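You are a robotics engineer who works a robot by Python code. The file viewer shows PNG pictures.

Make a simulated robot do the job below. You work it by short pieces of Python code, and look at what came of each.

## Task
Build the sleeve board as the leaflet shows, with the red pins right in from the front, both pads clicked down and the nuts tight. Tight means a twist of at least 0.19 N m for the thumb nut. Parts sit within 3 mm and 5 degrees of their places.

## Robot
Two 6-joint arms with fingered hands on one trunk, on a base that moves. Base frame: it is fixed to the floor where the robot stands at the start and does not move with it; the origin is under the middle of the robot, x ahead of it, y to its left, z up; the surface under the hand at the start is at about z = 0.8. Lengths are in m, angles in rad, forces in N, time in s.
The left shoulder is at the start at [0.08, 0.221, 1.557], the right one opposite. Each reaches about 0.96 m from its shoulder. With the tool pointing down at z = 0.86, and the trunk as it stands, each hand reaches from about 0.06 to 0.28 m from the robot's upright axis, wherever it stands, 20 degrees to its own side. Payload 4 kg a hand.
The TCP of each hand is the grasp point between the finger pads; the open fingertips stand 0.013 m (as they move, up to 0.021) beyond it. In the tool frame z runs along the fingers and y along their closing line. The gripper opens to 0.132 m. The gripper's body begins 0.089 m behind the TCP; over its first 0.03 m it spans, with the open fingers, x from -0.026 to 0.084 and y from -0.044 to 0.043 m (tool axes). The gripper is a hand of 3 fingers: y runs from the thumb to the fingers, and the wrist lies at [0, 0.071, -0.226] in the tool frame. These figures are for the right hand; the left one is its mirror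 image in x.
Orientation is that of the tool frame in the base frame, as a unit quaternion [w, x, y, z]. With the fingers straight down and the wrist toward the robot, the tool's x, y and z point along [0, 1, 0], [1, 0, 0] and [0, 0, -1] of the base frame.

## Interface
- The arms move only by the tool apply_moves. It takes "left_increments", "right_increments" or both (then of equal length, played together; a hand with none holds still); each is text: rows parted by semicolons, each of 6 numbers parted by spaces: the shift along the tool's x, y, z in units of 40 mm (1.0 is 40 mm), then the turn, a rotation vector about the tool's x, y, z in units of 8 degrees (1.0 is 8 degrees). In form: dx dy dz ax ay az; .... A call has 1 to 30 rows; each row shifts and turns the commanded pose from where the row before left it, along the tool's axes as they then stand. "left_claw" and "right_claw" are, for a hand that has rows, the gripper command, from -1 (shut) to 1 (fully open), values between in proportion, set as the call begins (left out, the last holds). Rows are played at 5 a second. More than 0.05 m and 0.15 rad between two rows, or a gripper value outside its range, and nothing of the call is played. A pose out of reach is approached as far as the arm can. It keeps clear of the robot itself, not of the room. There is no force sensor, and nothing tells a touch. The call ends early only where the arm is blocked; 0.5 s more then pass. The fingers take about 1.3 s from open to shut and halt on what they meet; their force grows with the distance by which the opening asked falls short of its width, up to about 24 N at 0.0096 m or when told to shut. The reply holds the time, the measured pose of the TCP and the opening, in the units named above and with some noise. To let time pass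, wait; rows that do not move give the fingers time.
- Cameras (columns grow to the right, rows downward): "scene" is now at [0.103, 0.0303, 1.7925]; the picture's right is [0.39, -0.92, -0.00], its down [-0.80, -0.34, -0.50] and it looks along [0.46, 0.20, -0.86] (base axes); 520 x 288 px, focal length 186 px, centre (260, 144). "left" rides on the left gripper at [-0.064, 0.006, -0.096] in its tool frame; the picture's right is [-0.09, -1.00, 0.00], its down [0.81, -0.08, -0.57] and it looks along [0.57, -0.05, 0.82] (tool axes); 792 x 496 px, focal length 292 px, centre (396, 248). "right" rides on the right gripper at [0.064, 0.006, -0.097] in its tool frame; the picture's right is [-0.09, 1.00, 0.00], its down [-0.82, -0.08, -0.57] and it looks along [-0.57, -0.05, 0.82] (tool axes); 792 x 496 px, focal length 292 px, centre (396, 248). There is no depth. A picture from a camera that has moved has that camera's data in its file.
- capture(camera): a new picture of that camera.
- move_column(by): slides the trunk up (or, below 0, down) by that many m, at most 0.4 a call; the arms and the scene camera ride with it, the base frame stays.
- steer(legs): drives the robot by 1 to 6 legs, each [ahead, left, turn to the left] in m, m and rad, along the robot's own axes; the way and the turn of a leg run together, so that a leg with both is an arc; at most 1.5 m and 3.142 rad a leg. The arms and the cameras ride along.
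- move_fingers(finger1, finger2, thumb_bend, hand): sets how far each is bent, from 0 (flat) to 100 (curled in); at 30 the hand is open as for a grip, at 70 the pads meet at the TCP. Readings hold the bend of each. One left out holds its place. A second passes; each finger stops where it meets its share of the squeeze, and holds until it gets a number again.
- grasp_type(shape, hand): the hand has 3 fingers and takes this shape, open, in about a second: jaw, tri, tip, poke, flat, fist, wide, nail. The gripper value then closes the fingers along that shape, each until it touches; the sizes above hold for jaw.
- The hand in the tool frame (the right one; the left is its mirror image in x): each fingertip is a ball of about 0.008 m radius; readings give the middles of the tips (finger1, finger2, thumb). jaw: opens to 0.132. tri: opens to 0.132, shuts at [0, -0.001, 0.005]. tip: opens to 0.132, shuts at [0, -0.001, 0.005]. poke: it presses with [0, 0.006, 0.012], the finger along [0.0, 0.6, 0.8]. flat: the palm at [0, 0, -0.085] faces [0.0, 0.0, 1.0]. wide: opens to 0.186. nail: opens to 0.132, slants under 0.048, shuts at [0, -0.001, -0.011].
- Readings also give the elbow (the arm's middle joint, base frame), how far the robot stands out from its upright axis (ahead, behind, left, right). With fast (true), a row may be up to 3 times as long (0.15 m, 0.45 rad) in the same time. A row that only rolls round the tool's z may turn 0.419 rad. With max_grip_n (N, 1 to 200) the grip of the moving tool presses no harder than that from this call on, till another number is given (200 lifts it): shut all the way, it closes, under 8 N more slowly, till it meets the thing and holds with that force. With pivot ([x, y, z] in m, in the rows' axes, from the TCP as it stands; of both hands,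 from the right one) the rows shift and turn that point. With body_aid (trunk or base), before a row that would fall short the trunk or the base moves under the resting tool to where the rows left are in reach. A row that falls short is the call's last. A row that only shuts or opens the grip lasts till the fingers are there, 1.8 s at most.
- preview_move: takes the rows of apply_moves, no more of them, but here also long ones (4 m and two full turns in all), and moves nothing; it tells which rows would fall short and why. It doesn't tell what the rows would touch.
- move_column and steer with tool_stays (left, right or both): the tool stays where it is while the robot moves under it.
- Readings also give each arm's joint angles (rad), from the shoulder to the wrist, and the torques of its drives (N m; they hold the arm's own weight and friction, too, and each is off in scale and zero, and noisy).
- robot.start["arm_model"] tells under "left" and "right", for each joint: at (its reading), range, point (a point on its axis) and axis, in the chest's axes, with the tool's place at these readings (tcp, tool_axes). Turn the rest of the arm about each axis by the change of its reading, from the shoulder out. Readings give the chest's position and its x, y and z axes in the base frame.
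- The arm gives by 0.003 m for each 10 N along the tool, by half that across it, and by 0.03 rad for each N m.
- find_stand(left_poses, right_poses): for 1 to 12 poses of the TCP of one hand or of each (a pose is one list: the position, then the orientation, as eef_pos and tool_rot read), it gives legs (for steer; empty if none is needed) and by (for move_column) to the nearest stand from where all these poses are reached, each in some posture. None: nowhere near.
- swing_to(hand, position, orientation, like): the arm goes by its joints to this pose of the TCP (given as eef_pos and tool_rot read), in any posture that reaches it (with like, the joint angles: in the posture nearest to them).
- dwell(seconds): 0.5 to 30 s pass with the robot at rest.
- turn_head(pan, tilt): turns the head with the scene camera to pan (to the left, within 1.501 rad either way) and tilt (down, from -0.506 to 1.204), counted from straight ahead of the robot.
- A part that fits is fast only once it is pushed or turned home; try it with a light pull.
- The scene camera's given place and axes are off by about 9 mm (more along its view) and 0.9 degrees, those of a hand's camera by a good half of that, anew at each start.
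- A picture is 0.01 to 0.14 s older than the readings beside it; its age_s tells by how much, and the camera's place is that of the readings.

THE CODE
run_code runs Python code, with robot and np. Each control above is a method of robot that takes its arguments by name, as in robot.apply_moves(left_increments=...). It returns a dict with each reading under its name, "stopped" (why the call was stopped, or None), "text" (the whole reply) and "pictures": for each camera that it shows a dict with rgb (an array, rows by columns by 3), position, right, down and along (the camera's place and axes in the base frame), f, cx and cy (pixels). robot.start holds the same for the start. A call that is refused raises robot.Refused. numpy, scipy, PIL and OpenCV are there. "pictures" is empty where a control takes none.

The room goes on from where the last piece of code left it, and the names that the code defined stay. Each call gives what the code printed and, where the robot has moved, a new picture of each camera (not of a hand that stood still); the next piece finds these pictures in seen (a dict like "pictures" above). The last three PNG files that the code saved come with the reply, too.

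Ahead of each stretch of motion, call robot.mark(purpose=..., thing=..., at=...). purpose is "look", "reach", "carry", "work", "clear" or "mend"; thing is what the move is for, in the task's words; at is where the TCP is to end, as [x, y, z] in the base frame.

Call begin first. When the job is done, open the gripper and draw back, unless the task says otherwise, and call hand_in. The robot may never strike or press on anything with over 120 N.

Request:
begin()

```text
The code runs in /workdir/runs/start0.
clock: 0.0
left_eef_pos: [0.6055, 0.2221, 0.9867]
left_tool_rot: [0.175, 0.685, 0.685, 0.175]
left_grip_width: 0.1319
left_shape: jaw
left_bend: [30.0, 30.0, 30.0]
left_fingertips: [[-0.0121, 0.0745, 0.0053], [0.0118, 0.074, 0.0052], [-0.0005, -0.075, 0.0037]]
left_joint angles: [0.0, 0.258, 0.0, 1.471, 0.0, -1.927, 0.0]
left_joint torques: [-0.74, 15.63, -1.57, 6.67, -0.16, -0.15, 0.04]
left_elbow: [0.2139, 0.2192, 1.2042]
right_eef_pos: [0.5646, 0.0503, 0.9867]
right_tool_rot: [0.0, 0.707, 0.707, -0.001]
right_grip_width: 0.1319
right_shape: jaw
right_bend: [30.0, 30.0, 30.0]
right_fingertips: [[0.012, 0.0737, 0.0049], [-0.0122, 0.0736, 0.0048], [0.0, -0.0748, 0.0038]]
right_joint angles: [-0.456, 0.757, 0.0, 0.639, 0.319, -2.019, 0.503]
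right_joint torques: [1.83, 28.76, 0.03, 9.31, 0.19, -0.01, 0.29]
right_elbow: [0.3364, -0.0936, 1.3114]
trunk travel left (down, up): [-0.809, 0.031]
robot x, y, heading: [0.0006, 0.0004, -0.001]
stands out: [0.702, 0.29, 0.294, 0.316]
chest position: [0.0044, 0.0012, 1.5571]
chest axes: [[1.0, 0.0, -0.003], [0.0, 1.0, -0.0008], [0.003, 0.0008, 1.0]]
head pan, tilt: [0.403, 1.042]
at 0 s; pictures: scene, right, left
```

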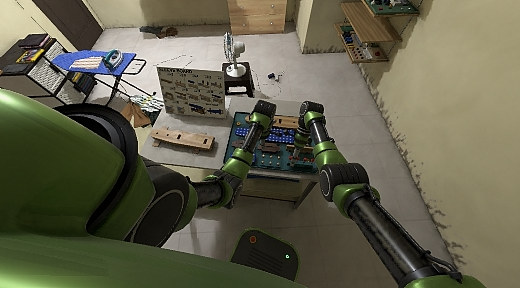

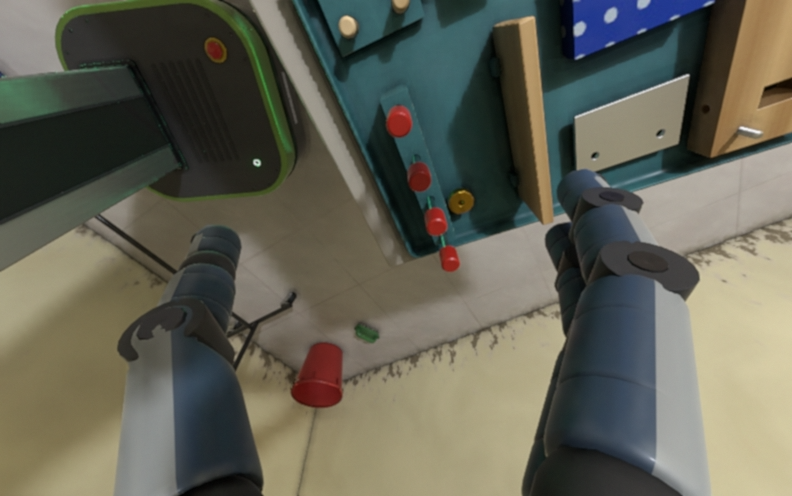

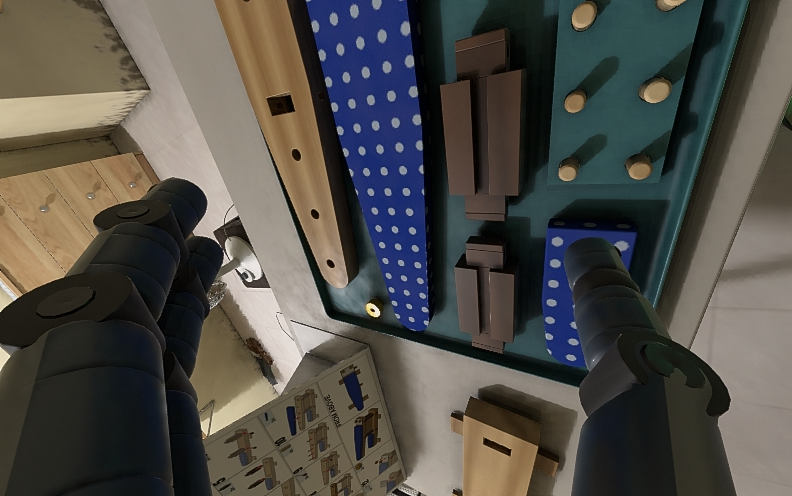

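```python
import numpy as np, cv2
from PIL import Image
S=robot.start
print(S.keys())
for k,v in S['pictures'].items():
    print(k,{kk:(vv if kk!='rgb' else vv.shape) for kk,vv in v.items()})
print(S['arm_model'])
def save(name,rgb,box=None,scale=1):
    im=Image.fromarray(rgb)
    if box: im=im.crop(box)
    im=im.resize((int(im.width*scale),int(im.height*scale)),Image.BICUBIC)
    im.save(name)
save('a.png',S['pictures']['scene']['rgb'],(130,40,350,200),6)
save('b.png',S['pictures']['left']['rgb'],None,2)
save('c.png',S['pictures']['right']['rgb'],None,2)
```

```text
dict_keys(['stopped', 'text', 'clock', 'left_eef_pos', 'left_tool_rot', 'left_grip_width', 'left_shape', 'left_bend', 'left_fingertips', 'left_joint angles', 'left_joint torques', 'left_elbow', 'right_eef_pos', 'right_tool_rot', 'right_grip_width', 'right_shape', 'right_bend', 'right_fingertips', 'right_joint angles', 'right_joint torques', 'right_elbow', 'trunk travel left (down, up)', 'robot x, y, heading', 'stands out', 'chest position', 'chest axes', 'head pan, tilt', 'pictures', 'arm_model'])
scene {'position': array([0.103 , 0.0303, 1.7925]), 'right': array([ 3.931e-01, -9.195e-01, -5.000e-04]), 'down': array([-0.7953, -0.3398, -0.502 ]), 'along': array([ 0.4615,  0.1977, -0.8648]), 'f': 185.5, 'cx': 260.0, 'cy': 144.0, 'age_s': 0.021, 'rgb': (288, 520, 3)}
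right {'position': array([0.5717, 0.1133, 1.083 ]), 'right': array([ 0.9957, -0.0928, -0.001 ]), 'down': array([-0.0753, -0.814 ,  0.576 ]), 'along': array([-0.0542, -0.5734, -0.8175]), 'f': 291.7, 'cx': 396.0, 'cy': 248.0, 'age_s': 0.031, 'rgb': (496, 792, 3)}
left {'position': array([0.5655, 0.1585, 1.073 ]), 'right': array([-0.8745, -0.0931, -0.4762]), 'down': array([-0.3416,  0.815 ,  0.468 ]), 'along': array([ 0.3445,  0.5719, -0.7444]), 'f': 291.7, 'cx': 396.0, 'cy': 248.0, 'age_s': 0.031, 'rgb': (496, 792, 3)}
{'left': {'at': [0.0, 0.25866, 0.0, 1.47166, 0.0, -1.92632, 0.0], 'range': [[-1.8675, 1.8675], [-1.15192, 2.16421], [0.0, 0.0], [0.03491, 2.56563], [-2.86234, 2.86234], [-2.00713, 2.00713], [-3.00197, 3.00197]], 'point': [[0.075, 0.2195, 0.1042], [0.0753, 0.2196, 0.0005], [0.1044, 0.2197, -0.1081], [0.2089, 0.2199, -0.3519], [0.3231, 0.2199, -0.3716], [0.5526, 0.2199, -0.334], [0.5392, 0.2199, -0.4027]], 'axis': [[-0.003, -0.0008, 1.0], [0.0, -1.0, -0.0008], [0.0, 0.0, 0.0], [0.0, -1.0, -0.0008], [-0.9868, 0.0001, -0.1619], [0.0, -1.0, -0.0008], [0.1918, -0.0008, 0.9814]], 'slides': [False, False, False, False, False, False, False], 'tcp': [0.5999, 0.2201, -0.5656], 'tool_axes': [[0.0, 1.0, 0.0008], [0.8751, -0.0004, 0.4839], [0.4839, 0.0007, -0.8751]]}, 'right': {'at': [-0.45623, 0.75765, 0.0, 0.63827, 0.3187, -2.01935, 0.50213], 'range': [[-1.8675, 1.8675], [-1.15192, 2.16421], [0.0, 0.0], [0.03491, 2.56563], [-2.86234, 2.86234], [-2.00713, 2.00713], [-3.00197, 3.00197]], 'point': [[0.075, -0.2221, 0.1038], [0.0753, -0.222, 0.0002], [0.1449, -0.1879, -0.0813], [0.3321, -0.0962, -0.2453], [0.4231, -0.0516, -0.3014], [0.6288, 0.0493, -0.3411], [0.5841, 0.0494, -0.395]], 'axis': [[0.003, 0.0008, -1.0], [0.4405, -0.8977, 0.0006], [0.0, 0.0, 0.0], [0.4405, -0.8977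, 0.0006], [0.8846, 0.4339, -0.171], [0.3703, -0.8763, -0.3081], [-0.639, 0.0004, -0.7692]], 'slides': [False, False, False, False, False, False, False], 'tcp': [0.5592, 0.0495, -0.5671], 'tool_axes': [[-0.0001, 1.0, 0.0006], [1.0, 0.0001, 0.0049], [0.0049, 0.0006, -1.0]]}}
at 0 s; pictures: a.png, b.png, c.png
```

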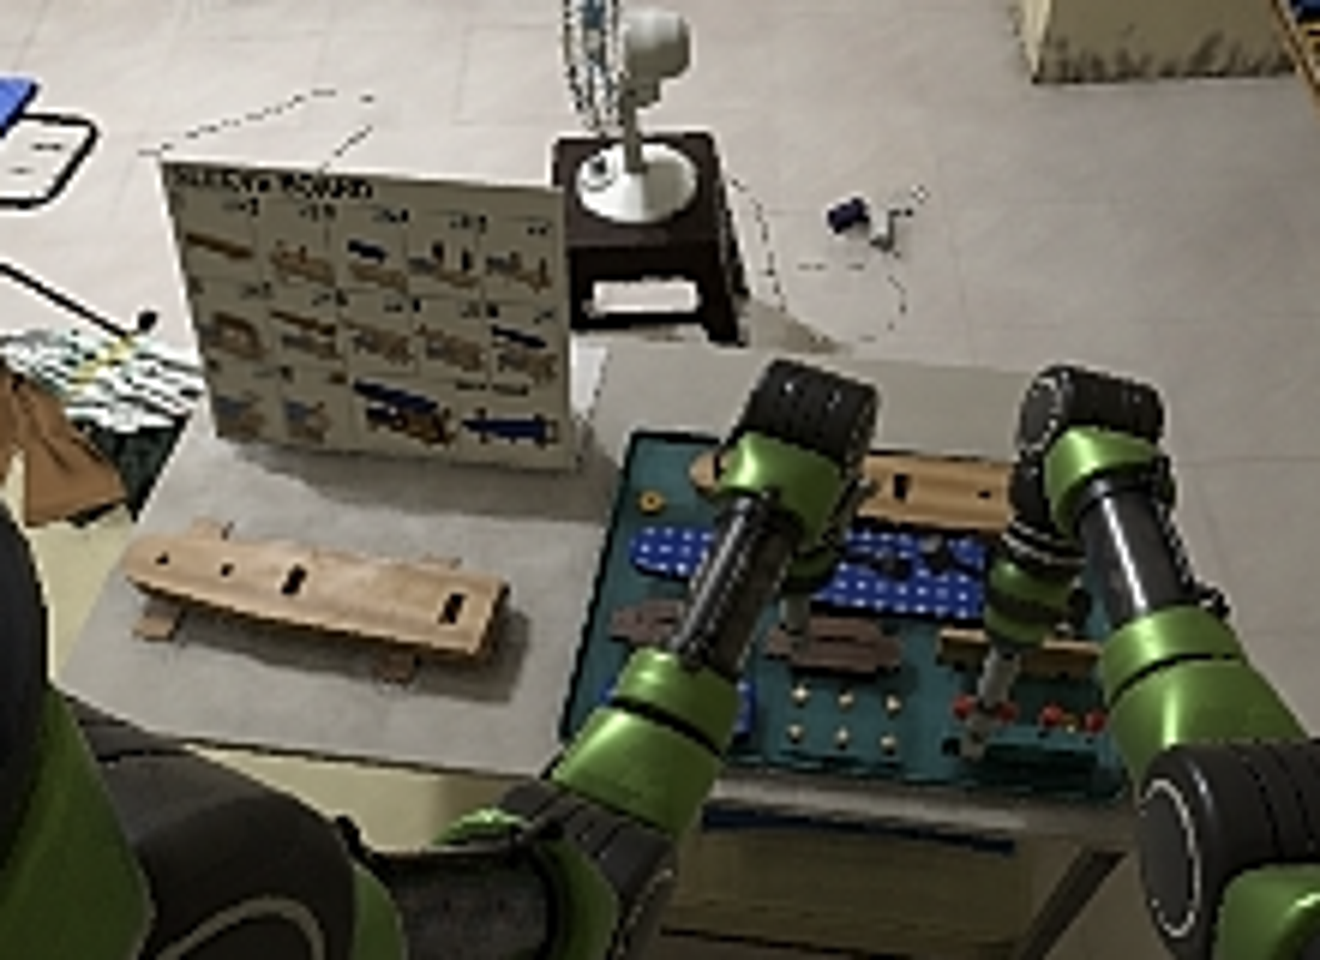

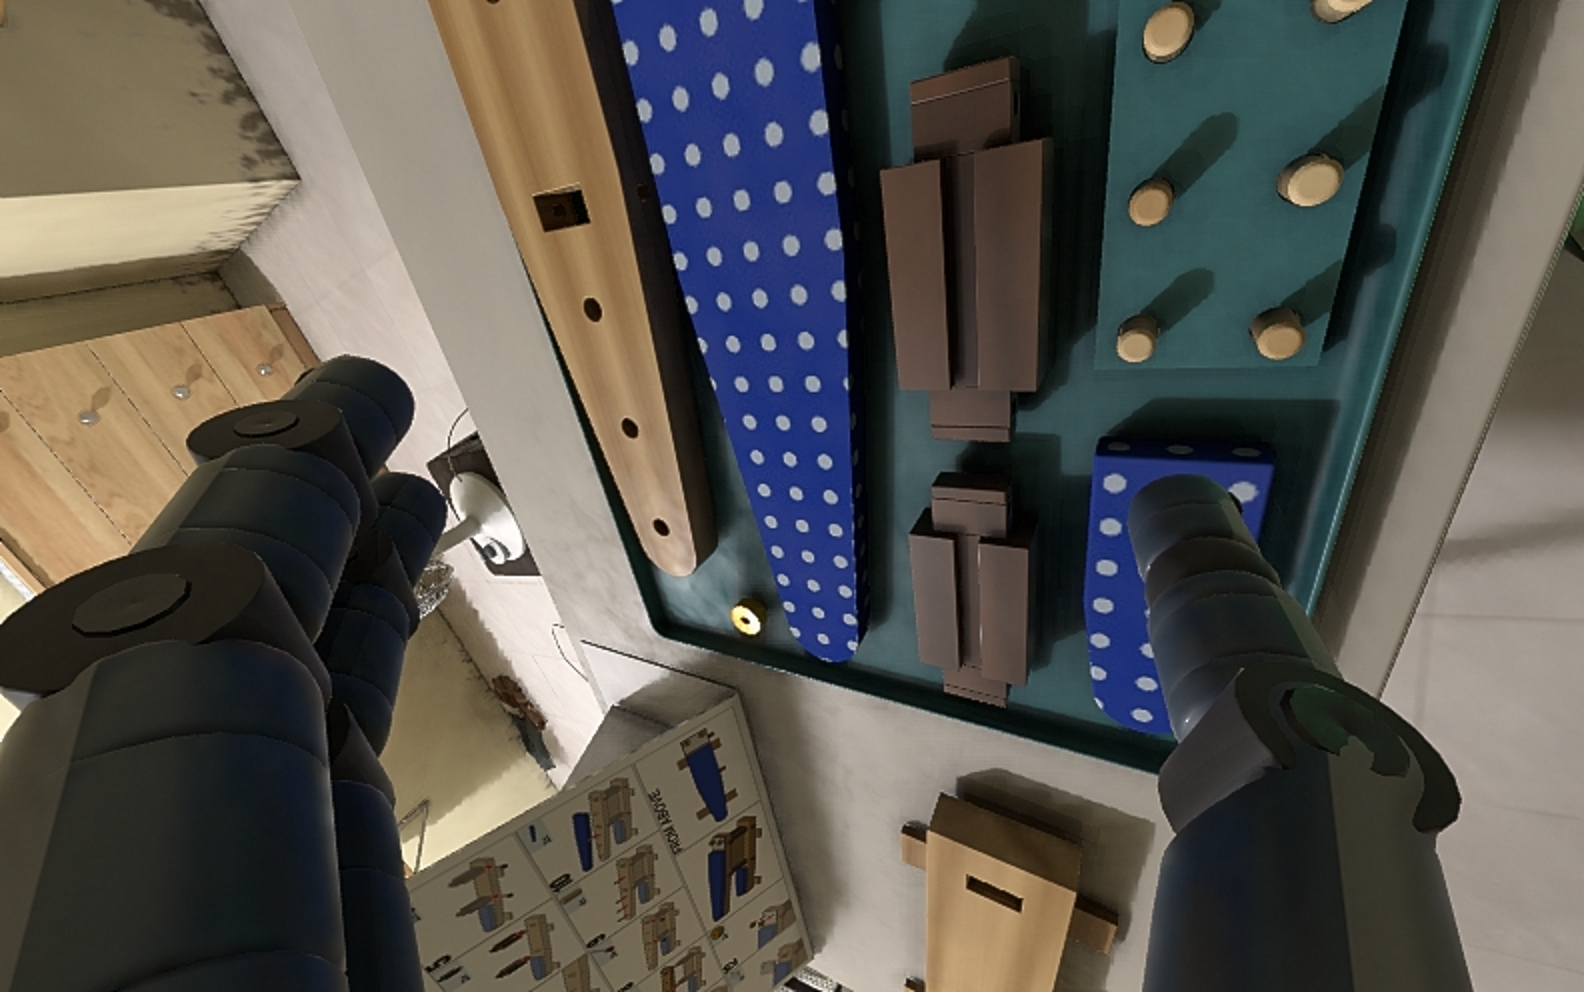

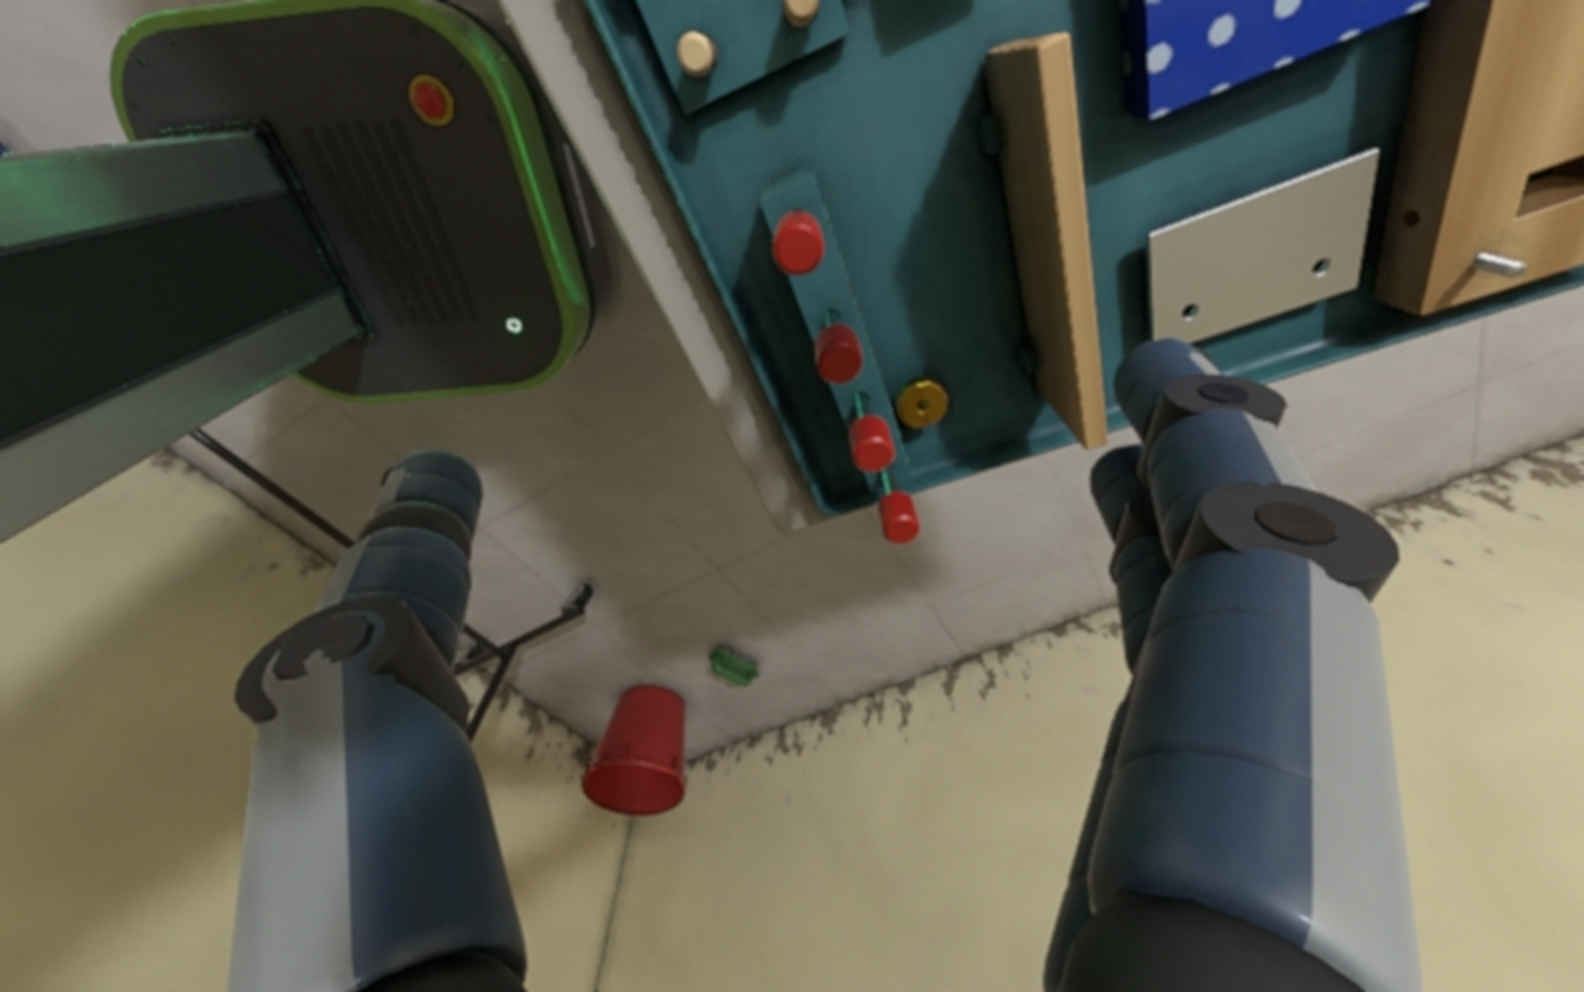

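```python
from scipy.spatial.transform import Rotation as Rot
def ray(p,u,v):
    d=p['along']+p['right']*(u-p['cx'])/p['f']+p['down']*(v-p['cy'])/p['f']
    return np.array(p['position']),d/np.linalg.norm(d)
def hitz(p,u,v,z):
    o,d=ray(p,u,v); return o+d*(z-o[2])/d[2]
def proj(p,X):
    X=np.asarray(X,float)-p['position']
    z=X@p['along']
    return np.stack([p['cx']+p['f']*(X@p['right'])/z,p['cy']+p['f']*(X@p['down'])/z],-1)
def tri(obs):
    A=np.zeros((3,3));b=np.zeros(3)
    for p,u,v in obs:
        o,d=ray(p,u,v);M=np.eye(3)-np.outer(d,d);A+=M;b+=M@o
    X=np.linalg.solve(A,b)
    return X,[np.round(proj(p,X)-[u,v],1) for p,u,v in obs]
def rect(p,O,ex,ey,w,h,s):
    # picture of plane: O top-left, ex right, ey down; s px per m
    W=int(w*s);H=int(h*s)
    gx,gy=np.meshgrid(np.arange(W)/s,np.arange(H)/s)
    X=np.array(O)+gx[...,None]*np.array(ex)+gy[...,None]*np.array(ey)
    uv=proj(p,X).astype(np.float32)
    z=(X-p['position'])@p['along']
    out=cv2.remap(p['rgb'],uv[...,0],uv[...,1],cv2.INTER_CUBIC)
    out[z<0.02]=0
    return out
P0=S['pictures']
sc=P0['scene']
for n,(x,y) in dict(tabFL=(50,695),tabFR=(1130,830),tabBL=(215,375),trayFL=(562,740),trayBL=(632,432),trayFR=(1120,790),leafL=(215,440),leafR=(575,470),baseL=(125,575),baseR=(500,620)).items():
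    print(n,hitz(sc,130+x/6,40+y/6,0.8).round(3))
for k in ['scene','left','right']:
    Image.fromarray(rect(P0[k],[1.1,1.1,0.8],[0,-1,0],[-1,0,0],1.3,1.0,1000)).save(k+'.png')
```

```text
tabFL [0.272 0.893 0.8  ]
tabFR [ 0.557 -0.13   0.8  ]
tabBL [0.683 1.007 0.8  ]
trayFL [0.429 0.401 0.8  ]
trayBL [0.8   0.513 0.8  ]
trayFR [ 0.592 -0.111  0.8  ]
leafL [0.603 0.945 0.8  ]
leafR [0.726 0.547 0.8  ]
baseL [0.415 0.918 0.8  ]
baseR [0.523 0.525 0.8  ]
at 0 s; pictures: scene.png, left.png, right.png
```

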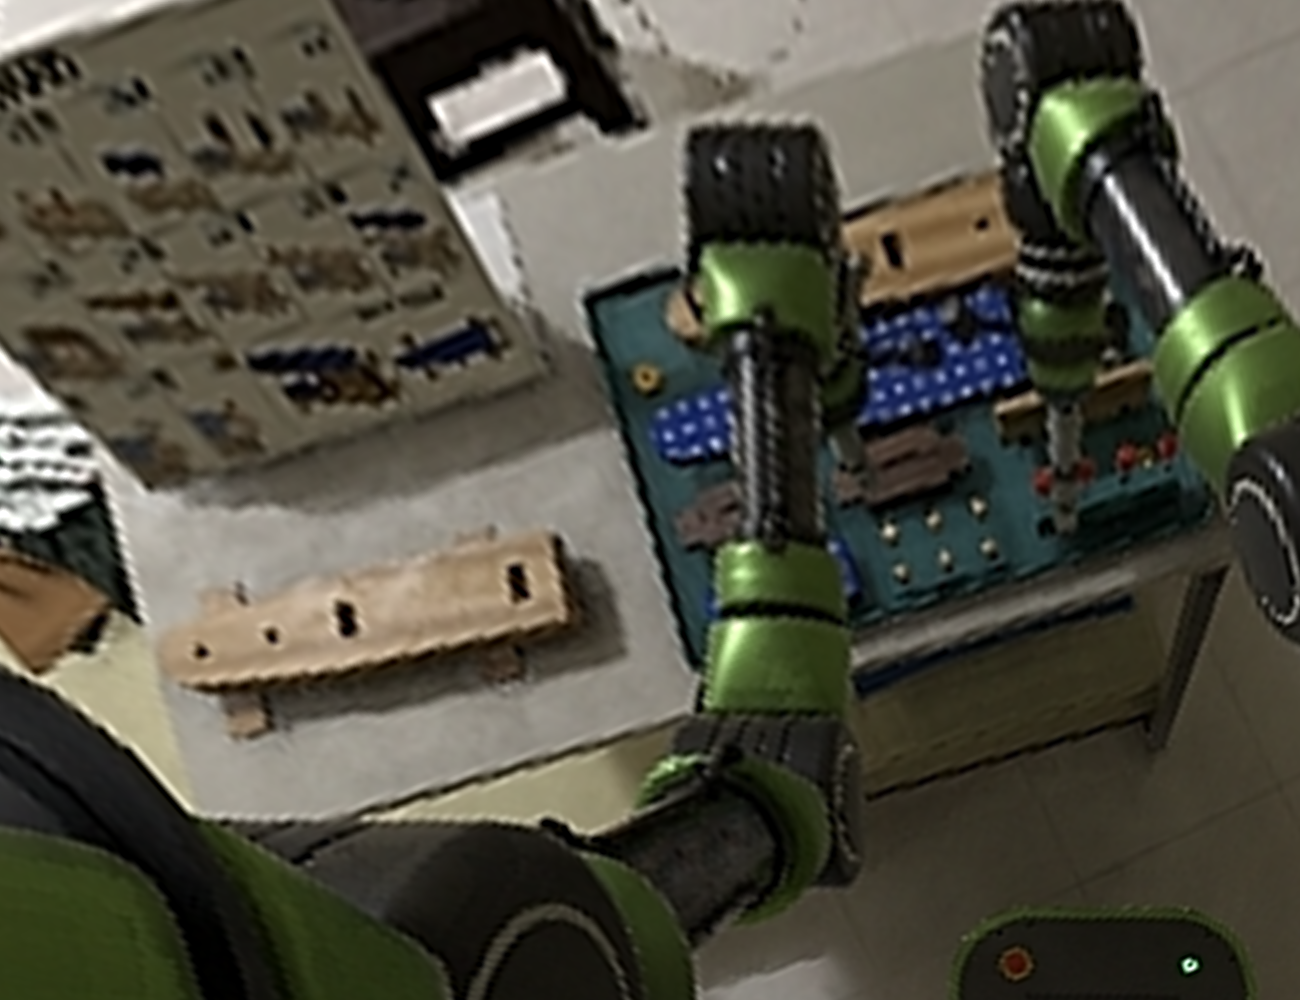

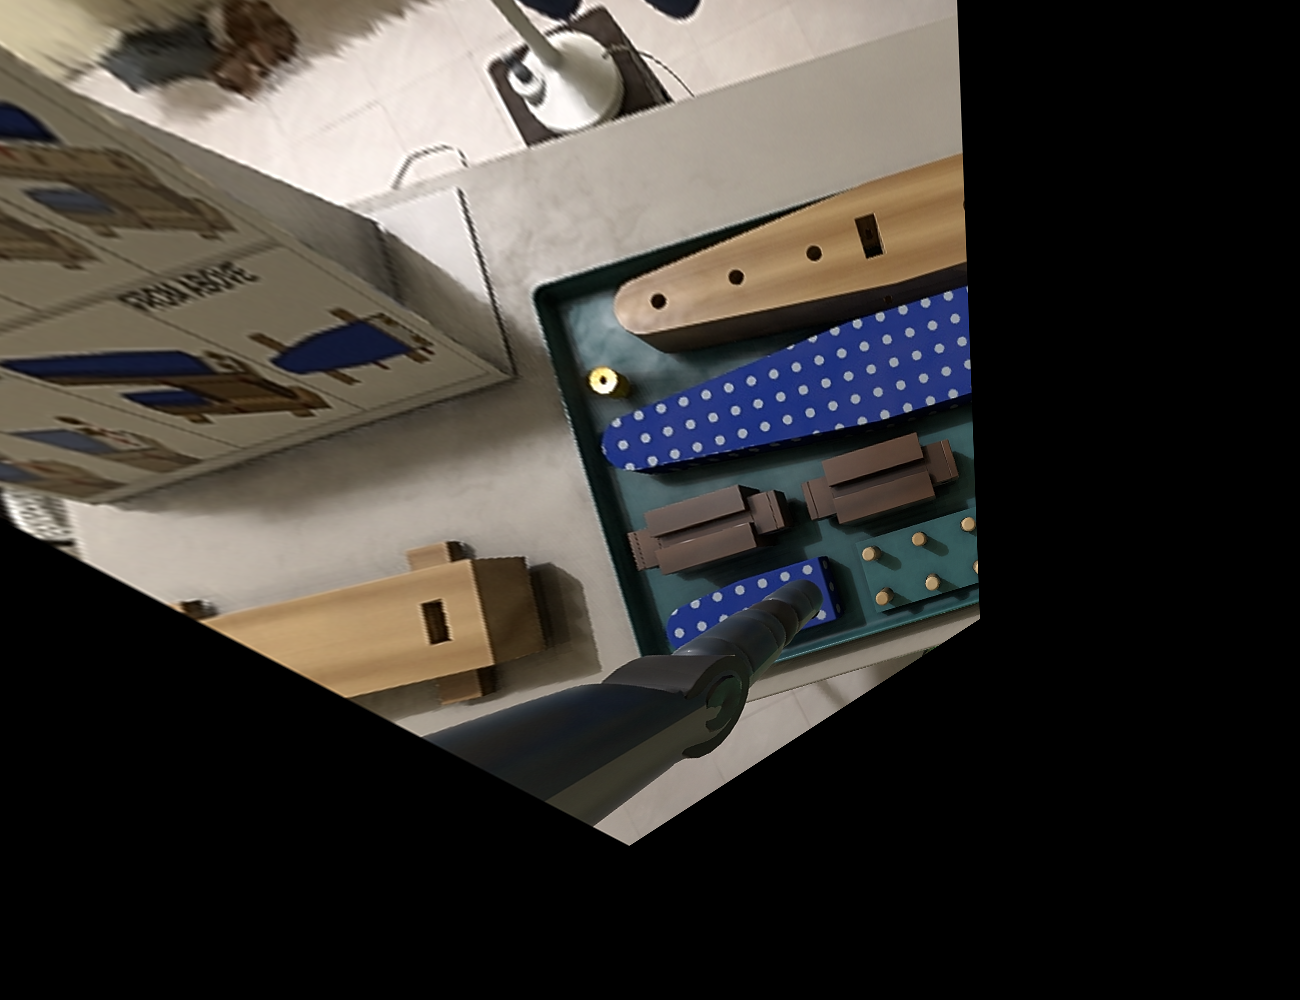

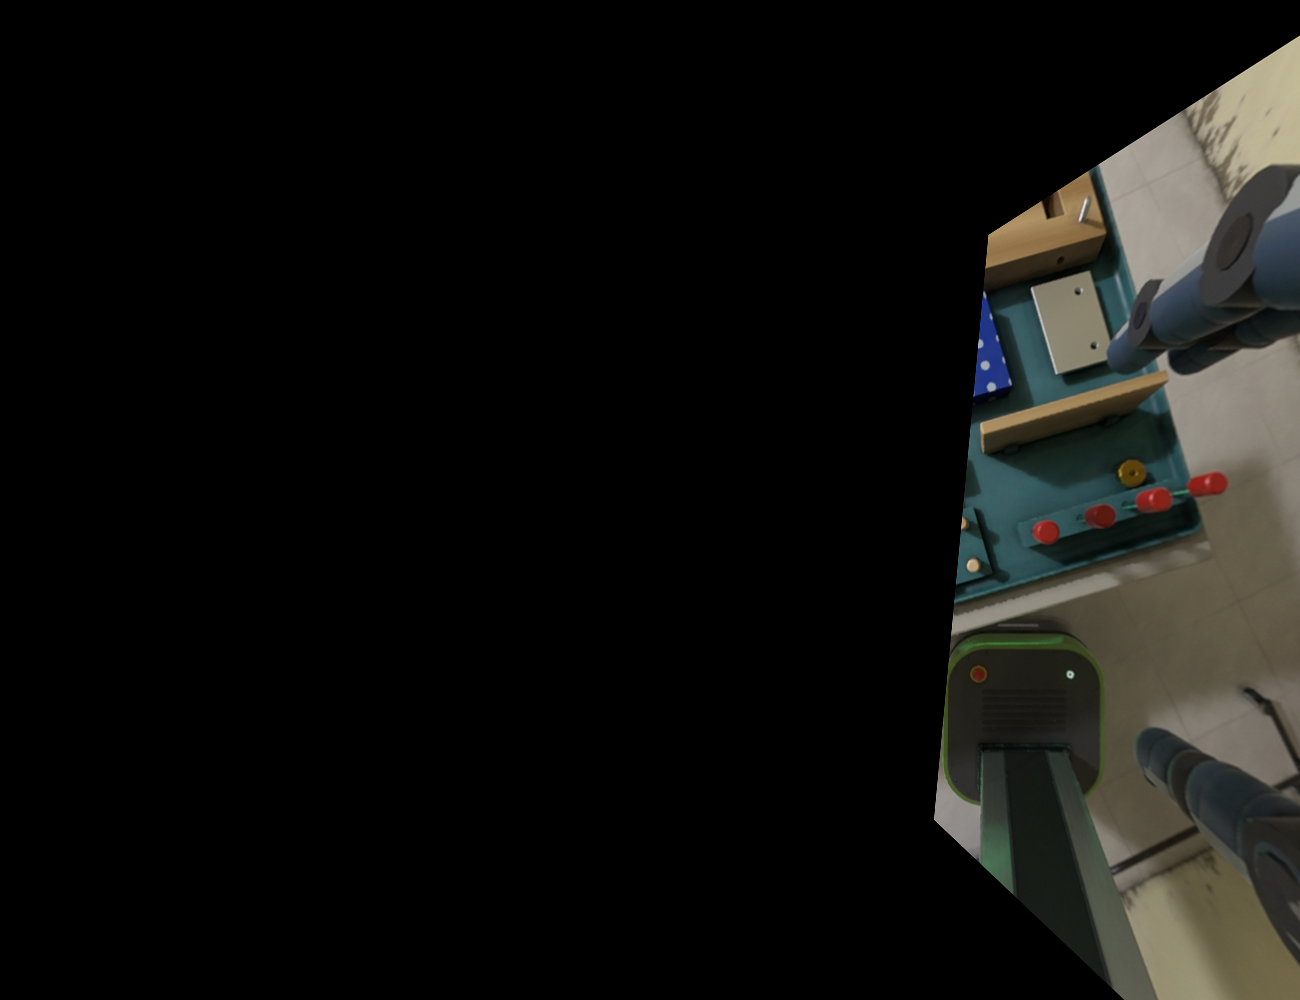

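```python
print([m for m in dir(robot) if not m.startswith('_')])
AM=S['arm_model']
def q2R(q): return Rot.from_quat([q[1],q[2],q[3],q[0]]).as_matrix()
def R2q(R):
    q=Rot.from_matrix(R).as_quat(); return [float(q[3]),float(q[0]),float(q[1]),float(q[2])]
def rv(a): return Rot.from_rotvec(np.asarray(a,float)).as_matrix()
def rod(a,t):
    K=np.array([[0,-a[2],a[1]],[a[2],0,-a[0]],[-a[1],a[0],0]])
    return np.eye(3)+np.sin(t)*K+(1-np.cos(t))*K@K
JI=[0,1,3,4,5,6]
MD={}
for h in ['left','right']:
    m=AM[h]
    ax=np.array(m['axis'],float); 
    for i in JI: ax[i]/=np.linalg.norm(ax[i])
    U,_,Vt=np.linalg.svd(np.array(m['tool_axes']).T)
    MD[h]=dict(at=np.array(m['at']),rng=np.array(m['range']),pt=np.array(m['point']),ax=ax,tcp=np.array(m['tcp']),R=U@Vt)
def fk(h,q,full=False):
    m=MD[h];R=np.eye(3);t=np.zeros(3);pts=[];axs=[]
    for i in JI:
        pts.append(R@m['pt'][i]+t);axs.append(R@m['ax'][i])
        Ri=rod(m['ax'][i],q[i]-m['at'][i]); ti=m['pt'][i]-Ri@m['pt'][i]
        t=R@ti+t;R=R@Ri
    p=R@m['tcp']+t;Rt=R@m['R']
    return (p,Rt,np.array(pts),np.array(axs)) if full else (p,Rt)
def ik(h,p,R,q0,it=60):
    q=np.array(q0,float);m=MD[h]
    for k in range(it):
        pc,Rc,pts,axs=fk(h,q,True)
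        e=np.r_[p-pc,0.3*Rot.from_matrix(R@Rc.T).as_rotvec()]
        if np.linalg.norm(e)<1e-4: break
        J=np.r_[np.cross(axs,pc-pts).T,0.3*axs.T]
        dq=J.T@np.linalg.solve(J@J.T+1e-4*np.eye(6),e)
        dq*=min(1,0.4/np.abs(dq).max())
        q[JI]+=dq;q=np.clip(q,m['rng'][:,0],m['rng'][:,1])
    return q,np.linalg.norm(e)
for h in ['left','right']:
    p,R,pts,axs=fk(h,np.zeros(7),True)
    print(h,p.round(3),R.round(3),pts.round(3),axs.round(3),sep='\n')
    print('in tool',((pts-p)@R).round(3),(axs@R).round(3),sep='\n')
```

```text
['Refused', 'start']
left
[ 0.169  0.22  -0.934]
[[ 0.     0.764  0.645]
 [ 1.    -0.001  0.001]
 [ 0.001  0.645 -0.764]]
[[ 0.075  0.22   0.104]
 [ 0.075  0.22   0.   ]
 [ 0.114  0.22  -0.374]
 [ 0.077  0.22  -0.484]
 [ 0.077  0.22  -0.717]
 [ 0.078  0.22  -0.787]]
[[-0.003 -0.001  1.   ]
 [ 0.    -1.    -0.001]
 [-0.    -1.    -0.001]
 [-0.003 -0.001  1.   ]
 [ 0.    -1.    -0.001]
 [-0.003 -0.001  1.   ]]
in tool
[[-0.     0.598 -0.854]
 [-0.     0.532 -0.775]
 [-0.     0.32  -0.463]
 [-0.     0.22  -0.404]
 [-0.     0.071 -0.226]
 [-0.     0.026 -0.172]]
[[ 0.     0.643 -0.766]
 [-1.     0.     0.   ]
 [-1.     0.     0.   ]
 [-0.     0.643 -0.766]
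 [-1.     0.     0.   ]
 [-0.     0.643 -0.766]]
right
[ 0.169 -0.221 -0.935]
[[ 0.     0.764  0.645]
 [ 1.    -0.001  0.001]
 [ 0.001  0.645 -0.764]]
[[ 0.075 -0.222  0.104]
 [ 0.075 -0.222  0.   ]
 [ 0.114 -0.222 -0.375]
 [ 0.077 -0.222 -0.484]
 [ 0.077 -0.221 -0.717]
 [ 0.078 -0.221 -0.787]]
[[ 0.003  0.001 -1.   ]
 [-0.    -1.    -0.001]
 [-0.    -1.    -0.001]
 [ 0.003  0.001 -1.   ]
 [-0.    -1.    -0.001]
 [ 0.003  0.001 -1.   ]]
in tool
[[-0.     0.598 -0.854]
 [-0.     0.532 -0.775]
 [-0.     0.32  -0.463]
 [-0.     0.22  -0.404]
 [-0.     0.071 -0.226]
 [ 0.     0.026 -0.172]]
[[ 0.    -0.643  0.766]
 [-1.    -0.     0.   ]
 [-1.    -0.     0.   ]
 [-0.    -0.643  0.766]
 [-1.     0.     0.   ]
 [ 0.    -0.643  0.766]]
at 0 s; pictures: none, as the robot has not moved
```

```python
def Rz(a): return rod(np.array([0,0,1.]),a)
def Rx(a): return rod(np.array([1.,0,0]),a)
def Ry(a): return rod(np.array([0,1.,0]),a)
RD=np.array([[0,1,0],[1,0,0],[0,0,-1.]]).T
D=np.radians
# analytic-ish IK: all solutions in chest frame
def ik_all(h,p,R):
    m=MD[h];p0,R0,pts,axs=Z0[h]
    w=p+R@(R0.T@(pts[4]-p0))
    d=w-pts[1];r=np.hypot(d[0],d[1]);az=np.arctan2(d[1],d[0])
    u=pts[2]-pts[1];f=pts[4]-pts[2]
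    L1=np.hypot(u[0],u[2]);L2=np.hypot(f[0],f[2]);a1=np.arctan2(u[0],-u[2]);a2=np.arctan2(f[0],-f[2])
    L=np.hypot(r,d[2]);c=(L*L-L1*L1-L2*L2)/(2*L1*L2)
    if abs(c)>1: return []
    out=[]
    sg=1 if h=='left' else -1
    for e in (np.arccos(c),-np.arccos(c)):
        q4=e-a2+a1
        q2=np.arctan2(r,-d[2])-np.arctan2(L2*np.sin(e),L1+L2*np.cos(e))-a1
        Ra=Rz(az)@Ry(-(q2+q4))
        M=Ra.T@R@R0.T   # = Rz(a) Ry(-q6) Rz(b)
        for s in (1,-1):
            b=s*np.arccos(np.clip(M[2,2],-1,1))
            a=np.arctan2(s*M[1,2],s*M[0,2]);g=np.arctan2(s*M[2,1],-s*M[2,0])
            q=np.array([sg*az,q2,0,q4,sg*a,-b,sg*g])
            mg=np.minimum(q-m['rng'][:,0],m['rng'][:,1]-q)[JI].min()
            out.append((q,mg))
    return out
Z0={h:fk(h,np.zeros(7),True) for h in ['left','right']}
for h in ['left','right']:
    p,R=fk(h,MD[h]['at']);print([(q.round(2),round(g,2)) for q,g in ik_all(h,p,R)],MD[h]['at'])
for zs in [1.55,1.45,1.35,1.25]:
  for z in [0.84,1.0]:
    print('zs',zs,'z',z,' cols: yaw rel. arm -180..180 step 15 (left arm, TCP ahead of the shoulder)')
    for x in [0.3,0.35,0.4,0.45,0.5,0.55,0.6,0.65,0.7,0.75]:
        s=''
        for yaw in range(-180,181,15):
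            so=ik_all('left',np.array([x,0.22,z-zs]),Rz(D(yaw))@RD)
            a=any(g>0.03 and q[5]<0 for q,g in so);b=any(g>0.03 and q[5]>=0 for q,g in so)
            s+='#' if a and b else 'n' if a else 'p' if b else '.'
        print(x,s)
```

```text
[(array([ 0.  ,  0.26,  0.  ,  1.47, -0.  , -1.93, -0.  ]), np.float64(0.08)), (array([0.  , 0.26, 0.  , 1.47, 3.14, 1.93, 3.14]), np.float64(-0.28)), (array([ 0.  ,  1.45,  0.  , -1.05, -0.  , -0.6 , -0.  ]), np.float64(-1.08)), (array([ 0.  ,  1.45,  0.  , -1.05,  3.14,  0.6 ,  3.14]), np.float64(-1.08))] [ 0.       0.25866  0.       1.47166  0.      -1.92632  0.     ]
[(array([-0.46,  0.76,  0.  ,  0.64,  0.32, -2.02,  0.5 ]), np.float64(-0.01)), (array([-0.46,  0.76,  0.  ,  0.64, -2.82,  2.02, -2.64]), np.float64(-0.01)), (array([-0.46,  1.17,  0.  , -0.22,  0.29, -1.59,  0.37]), np.float64(-0.25)), (array([-0.46,  1.17,  0.  , -0.22, -2.86,  1.59, -2.78]), np.float64(-0.25))] [-0.45623  0.75765  0.       0.63827  0.3187  -2.01935  0.50213]
zs 1.55 z 0.84  cols: yaw rel. arm -180..180 step 15 (left arm, TCP ahead of the shoulder)
0.3 .#########.....#########.
0.35 .#########.....#########.
0.4 .#########.....#########.
0.45 .#########n...n#########.
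0.5 .#########nnnnn#########.
0.55 .#########.....#########.
0.6 .######...........######.
0.65 .###.................###.
0.7 .........................
0.75 .........................
zs 1.55 z 1.0  cols: yaw rel. arm -180..180 step 15 (left arm, TCP ahead of the shoulder)
0.3 .n#####...........#####n.
0.35 .n#####...........#####n.
0.4 .n#####...........#####n.
0.45 .n#####...........#####n.
0.5 .n#####...........#####n.
0.55 .n######.........######n.
0.6 .n######.........######n.
0.65 .n#########n.n#########n.
0.7 .n#####...........#####n.
0.75 .n###...............###n.
zs 1.45 z 0.84  cols: yaw rel. arm -180..180 step 15 (left arm, TCP ahead of the shoulder)
0.3 .#######.........#######.
0.35 .n######.........######n.
0.4 .n######.........######n.
0.45 .n######.........######n.
0.5 .n######.........######n.
0.55 .n#######.......#######n.
0.6 .n#########...#########n.
0.65 .n######.........######n.
0.7 .n###...............###n.
0.75 .#.....................#.
zs 1.45 z 1.0  cols: yaw rel. arm -180..180 step 15 (left arm, TCP ahead of the shoulder)
0.3 ...##...............##...
0.35 .n###...............###n.
0.4 .n####.............####n.
0.45 .n####.............####n.
0.5 .n####.............####n.
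0.55 .n####.............####n.
0.6 .n#####...........#####n.
0.65 .n#####...........#####n.
0.7 .n######.........######n.
0.75 .n#####...........#####n.
zs 1.35 z 0.84  cols: yaw rel. arm -180..180 step 15 (left arm, TCP ahead of the shoulder)
0.3 .n####.............####n.
0.35 .n####.............####n.
0.4 .n####.............####n.
0.45 .n#####...........#####n.
0.5 .n#####...........#####n.
0.55 .n#####...........#####n.
0.6 .n######.........######n.
0.65 .n######.........######n.
0.7 .n######.........######n.
0.75 .n####.............####n.
zs 1.35 z 1.0  cols: yaw rel. arm -180..180 step 15 (left arm, TCP ahead of the shoulder)
0.3 .........................
0.35 .........................
0.4 ..##.................##..
0.45 .n##.................##n.
0.5 .n##.................##n.
0.55 .n###...............###n.
0.6 .n###...............###n.
0.65 .n####.............####n.
0.7 .n#####...........#####n.
0.75 .n######.........######n.
zs 1.25 z 0.84  cols: yaw rel. arm -180..180 step 15 (left arm, TCP ahead of the shoulder)
0.3 .........................
0.35 ...##...............##...
0.4 .n###...............###n.
0.45 .n###...............###n.
0.5 .n###...............###n.
0.55 .n####.............####n.
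0.6 .n####.............####n.
0.65 .n#####...........#####n.
0.7 .n######.........######n.
0.75 .n######.........######n.
zs 1.25 z 1.0  cols: yaw rel. arm -180..180 step 15 (left arm, TCP ahead of the shoulder)
0.3 .........................
0.35 .........................
0.4 .........................
0.45 .........................
0.5 .........................
0.55 .........................
0.6 .n##.................##n.
0.65 .n###...............###n.
0.7 .n####.............####n.
0.75 .n#####...........#####n.
at 0 s; pictures: none, as the robot has not moved
```

```python
TH=0.272
RT=Rz(TH)
def T2B(p): return RT@np.asarray(p,float)
def B2T(p): return RT.T@np.asarray(p,float)
def tp(p):
    # picture with camera data in table frame
    q=dict(p)
    for k in ['position','right','down','along']: q[k]=B2T(p[k])
    return q
def hitp(p,u,v,ax,val):
    o,d=ray(p,u,v); return o+d*(val-o[ax])/d[ax]
sc=tp(P0['scene']);l0=tp(P0['left']);r0=tp(P0['right'])
s6=lambda x,y:(130+x/6-0.5,40+y/6-0.5)
print('BL',hitz(sc,*s6(215,440),0.8),'BR',hitz(sc,*s6(575,470),0.8))
print('TL',hitp(sc,*s6(163,160),1,0.75),'TR',hitp(sc,*s6(565,190),1,0.335))
print(hitz(l0,738/2,690/2,0.8),hitz(l0,815/2,965/2,0.8))
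print(tri([(sc,*s6(575,470)),(l0,369,345)]))
print(tri([(sc,*s6(651,501)),(l0,747/2,620/2)]))
print(tri([(sc,*s6(453,607)),(l0,995/2,893/2)]))
print(tri([(sc,*s6(901,487)),(l0,560/2,210/2)]))
print(tri([(sc,*s6(799,693)),(l0,1136/2,345/2)]))
print(tri([(sc,*s6(889,743)),(r0,696/2,55/2)]))
a=D(15)
Image.fromarray(rect(l0,[0.85+0.3*np.sin(a),0.76,0.8+0.3*np.cos(a)],[0,-1,0],[-np.sin(a),0,-np.cos(a)],0.46,0.32,3000)).save('a.png')
```

```text
BL [0.83821242 0.75388215 0.8       ] BR [0.84993783 0.33622581 0.8       ]
TL [0.98807727 0.75       1.05799834] TR [0.99068971 0.335      1.06309772]
[0.85250367 0.3698497  0.8       ] [0.8432485  0.82545382 0.8       ]
(array([0.82190041, 0.32466674, 0.83424073]), [array([-0.1,  0.3]), array([-1.3,  0.1])])
(array([0.77998034, 0.23055244, 0.85269692]), [array([-0. ,  0.1]), array([-0.7,  0. ])])
(array([0.62527832, 0.39696108, 0.86015048]), [array([-0. , -0.2]), array([ 1. , -0.3])])
(array([ 0.82909301, -0.01706232,  0.85849576]), [array([-1.5, -0.2]), array([ -3.5, -11.7])])
(array([0.58487633, 0.05603157, 0.84804506]), [array([-1. , -0.7]), array([  6.5, -10.6])])
(array([ 0.55116997, -0.03244076,  0.82932271]), [array([-1.3, -0.5]), array([ 2.9, 14. ])])
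at 0 s; pictures: a.png
```

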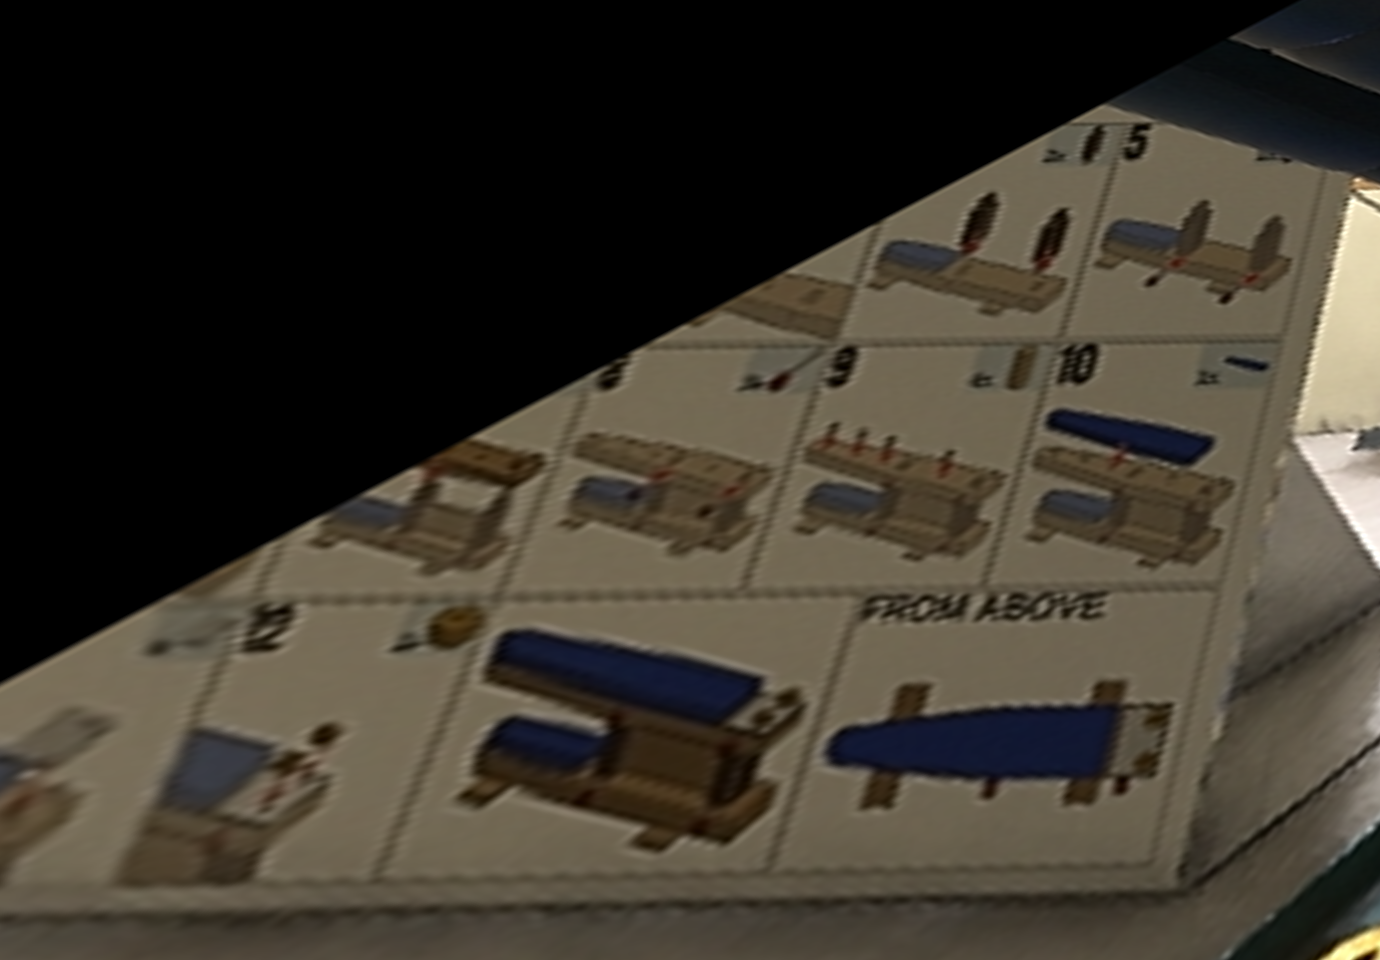

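```python
from scipy.spatial.transform import Slerp
LAST=dict(S); LOG=[]; PICS=[]
def upd(r):
    global LAST
    for k,v in r.items():
        if k!='pictures': LAST[k]=v
    LOG.append({k:v for k,v in r.items() if k not in('pictures','text')})
    return r
def pose(h,r=None):
    r=r or LAST
    return B2T(r[h+'_eef_pos']),RT.T@q2R(r[h+'_tool_rot'])
def chest(r=None):
    r=r or LAST
    U,_,Vt=np.linalg.svd(np.array(r['chest axes']).T)
    return B2T(r['chest position']),RT.T@(U@Vt)
def track(h,path,q0=None,ch=None,verbose=True):
    # joint path along list of (p,R) in table frame
    c,Rc=ch or chest(); q=np.array(LAST[h+'_joint angles'] if q0 is None else q0,float); out=[];bad=0;mm=9;mj=0
    for p,R in path:
        so=ik_all(h,Rc.T@(p-c),Rc.T@R)
        so=[s for s in so if s[0][3]>-0.2]
        if not so: bad+=1; out.append(None); continue
        qq,g=min(so,key=lambda s:np.abs(s[0]-q).sum())
        mj=max(mj,np.abs(qq-q).max());mm=min(mm,g)
        q=qq;out.append((qq,g))
    if verbose: print(h,'n',len(path),'unreach',bad,'min margin %.2f'%mm,'max jump %.2f'%mj,'end',q.round(2))
    return out
def ang(Ra,Rb): return np.linalg.norm(Rot.from_matrix(Ra.T@Rb).as_rotvec())
def dense(way,blend=0.03):
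    # way: list of (p,R); returns dense samples with rounded corners
    P=[];Q=[]
    for (p0,R0),(p1,R1) in zip(way[:-1],way[1:]):
        w=Rot.from_matrix(R0.T@R1).as_rotvec()
        L=max(np.linalg.norm(p1-p0),np.linalg.norm(w)*0.3)
        n=max(1,int(np.ceil(L/0.001)))
        for t in np.arange(n)/n:
            P.append(p0+(p1-p0)*t);Q.append(Rot.from_matrix(R0@rv(w*t)).as_quat())
    P.append(way[-1][0]);Q.append(Rot.from_matrix(way[-1][1]).as_quat())
    P=np.array(P,float);Q=np.array(Q)
    for i in range(1,len(Q)):
        if Q[i]@Q[i-1]<0: Q[i]*=-1
    k=int(blend/0.001)
    if k>0 and len(way)>2:
        P2=P.copy();Q2=Q.copy()
        for i in range(len(P)):
            kk=min(k,i,len(P)-1-i)
            P2[i]=P[i-kk:i+kk+1].mean(0);Q2[i]=Q[i-kk:i+kk+1].mean(0)
        P,Q=P2,Q2/np.linalg.norm(Q2,axis=1)[:,None]
    return P,Rot.from_quat(Q)
def sample(way,v=0.04,w=0.13,blend=0.03,n=None,ease=True):
    way=[(np.asarray(p,float),R) for p,R in way]
    P,Q=dense(way,blend)
    dl=np.maximum(np.linalg.norm(np.diff(P,axis=0),axis=1)/v,(Q[:-1].inv()*Q[1:]).magnitude()/w)+1e-9
    s=np.r_[0,np.cumsum(dl)];L=s[-1]
    for N in ([n] if n else range(1,400)):
        wt=np.ones(N)
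        if ease and N>=3:
            i=np.arange(N);wt=np.minimum(1,np.minimum(i+1,N-i)/2.5)
        if n or L/wt.sum()*wt.max()<=1.0001: break
    ss=np.minimum(np.cumsum(wt)/wt.sum()*L,L)
    sl=Slerp(s,Q)
    return [(np.array([np.interp(x,s,P[:,j]) for j in range(3)]),sl(x).as_matrix()) for x in ss]
def rows(start,path):
    p,R=start;out=[]
    for p1,R1 in path:
        d=R.T@(p1-p)/0.04;w=Rot.from_matrix(R.T@R1).as_rotvec()/D(8)
        out.append(' '.join('%.5f'%x for x in np.r_[d,w]));p,R=p1,R1
    return out
def toolR(z,y):
    z=np.array(z,float);z/=np.linalg.norm(z);y=np.array(y,float);y-=z*(y@z);y/=np.linalg.norm(y)
    return np.c_[np.cross(y,z),y,z]
def down(yaw): return Rz(D(yaw))@RD
# test the look path from the planned stand
ch=(np.array([0.125,0.22,1.557]),np.eye(3))
pl=np.array([0.125+0.601,0.22+0.221,0.987]);Rl=q2R(S['left_tool_rot'])
look=(np.array([0.80,0.55,1.02]),toolR([1,0,-0.05],[0,1,0]))
path=sample([(pl,Rl),look]);o=track('left',path,ch=ch)
for x in o: print(None if x is None else (x[0].round(2),round(x[1],2)))
r=robot.preview_move(left_increments='0 0 -1 0 0 1;1 0 0 0 1 0');print(r)
```

```text
left n 16 unreach 0 min margin 0.11 max jump 0.15 end [ 0.45  0.21  0.    0.96  1.71 -1.17 -0.39]
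(array([ 0.03,  0.26,  0.  ,  1.46,  0.04, -1.9 ,  0.  ]), np.float64(0.11))
(array([ 0.07,  0.24,  0.  ,  1.48,  0.12, -1.86,  0.02]), np.float64(0.15))
(array([ 0.12,  0.22,  0.  ,  1.49,  0.22, -1.8 ,  0.03]), np.float64(0.2))
(array([ 0.18,  0.2 ,  0.  ,  1.49,  0.33, -1.74,  0.03]), np.float64(0.26))
(array([ 0.23,  0.19,  0.  ,  1.49,  0.43, -1.68,  0.03]), np.float64(0.32))
(array([ 0.27,  0.18,  0.  ,  1.47,  0.53, -1.62,  0.03]), np.float64(0.39))
(array([ 0.32,  0.16,  0.  ,  1.45,  0.64, -1.56,  0.01]), np.float64(0.45))
(array([ 0.36,  0.16,  0.  ,  1.42,  0.75, -1.5 , -0.01]), np.float64(0.51))
(array([ 0.39,  0.15,  0.  ,  1.38,  0.86, -1.44, -0.03]), np.float64(0.57))
(array([ 0.42,  0.15,  0.  ,  1.33,  0.98, -1.38, -0.07]), np.float64(0.63))
(array([ 0.44,  0.15,  0.  ,  1.27,  1.1 , -1.32, -0.11]), np.float64(0.68))
(array([ 0.45,  0.16,  0.  ,  1.21,  1.23, -1.27, -0.16]), np.float64(0.73))
(array([ 0.46,  0.17,  0.  ,  1.14,  1.37, -1.23, -0.22]), np.float64(0.78))
(array([ 0.46,  0.18,  0.  ,  1.07,  1.52, -1.2 , -0.29]), np.float64(0.81))
(array([ 0.45,  0.2 ,  0.  ,  1.  ,  1.64, -1.18, -0.35]), np.float64(0.83))
(array([ 0.45,  0.21,  0.  ,  0.96,  1.71, -1.17, -0.39]), np.float64(0.84))
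{'stopped': None, 'text': 'left hand would fall short: row 1 (row 1: joint 5 at its end (1 is at the shoulder); short by 0.009 m and 0.035 rad; another posture of the arm reaches the last pose; with body_aid the robot looks for a place from which the rows are in reach)\nleft fingertips at the last pose, as now bent (base frame): [[0.657, 0.239, 1.054], [0.658, 0.263, 1.059], [0.527, 0.271, 0.987]]', 'left hand would fall short': 'row 1 (row 1: joint 5 at its end (1 is at the shoulder); short by 0.009 m and 0.035 rad; another posture of the arm reaches the last pose; with body_aid the robot looks for a place from which the rows are in reach)', 'left fingertips at the last pose, as now bent (base frame)': [[0.657, 0.239, 1.054], [0.658, 0.263, 1.059], [0.527, 0.271, 0.987]], 'pictures': {}}
at 0 s; pictures: scene
```

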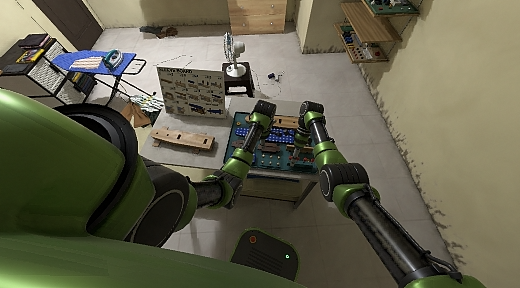

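```python
rs=[robot.capture(camera='left') for i in range(6)]
print(rs[0]['text']); print(rs[0].keys())
for r in rs:
    p=r['pictures']['left'];print(r.get('left_eef_pos'),r.get('left_tool_rot'),p['position'],p['along'],p['age_s'])
A=np.array([r['pictures']['left']['rgb'] for r in rs],float);print(A.std(0).mean())
```

```text
taken
dict_keys(['stopped', 'text', 'taken', 'pictures'])
None None [0.5655 0.1585 1.073 ] [ 0.3445  0.5719 -0.7444] 0.031
None None [0.5655 0.1585 1.073 ] [ 0.3445  0.5719 -0.7444] 0.031
None None [0.5655 0.1585 1.073 ] [ 0.3445  0.5719 -0.7444] 0.031
None None [0.5655 0.1585 1.073 ] [ 0.3445  0.5719 -0.7444] 0.031
None None [0.5655 0.1585 1.073 ] [ 0.3445  0.5719 -0.7444] 0.031
None None [0.5655 0.1585 1.073 ] [ 0.3445  0.5719 -0.7444] 0.031
1.7644653228090246
at 0 s; pictures: none, as the robot has not moved
```

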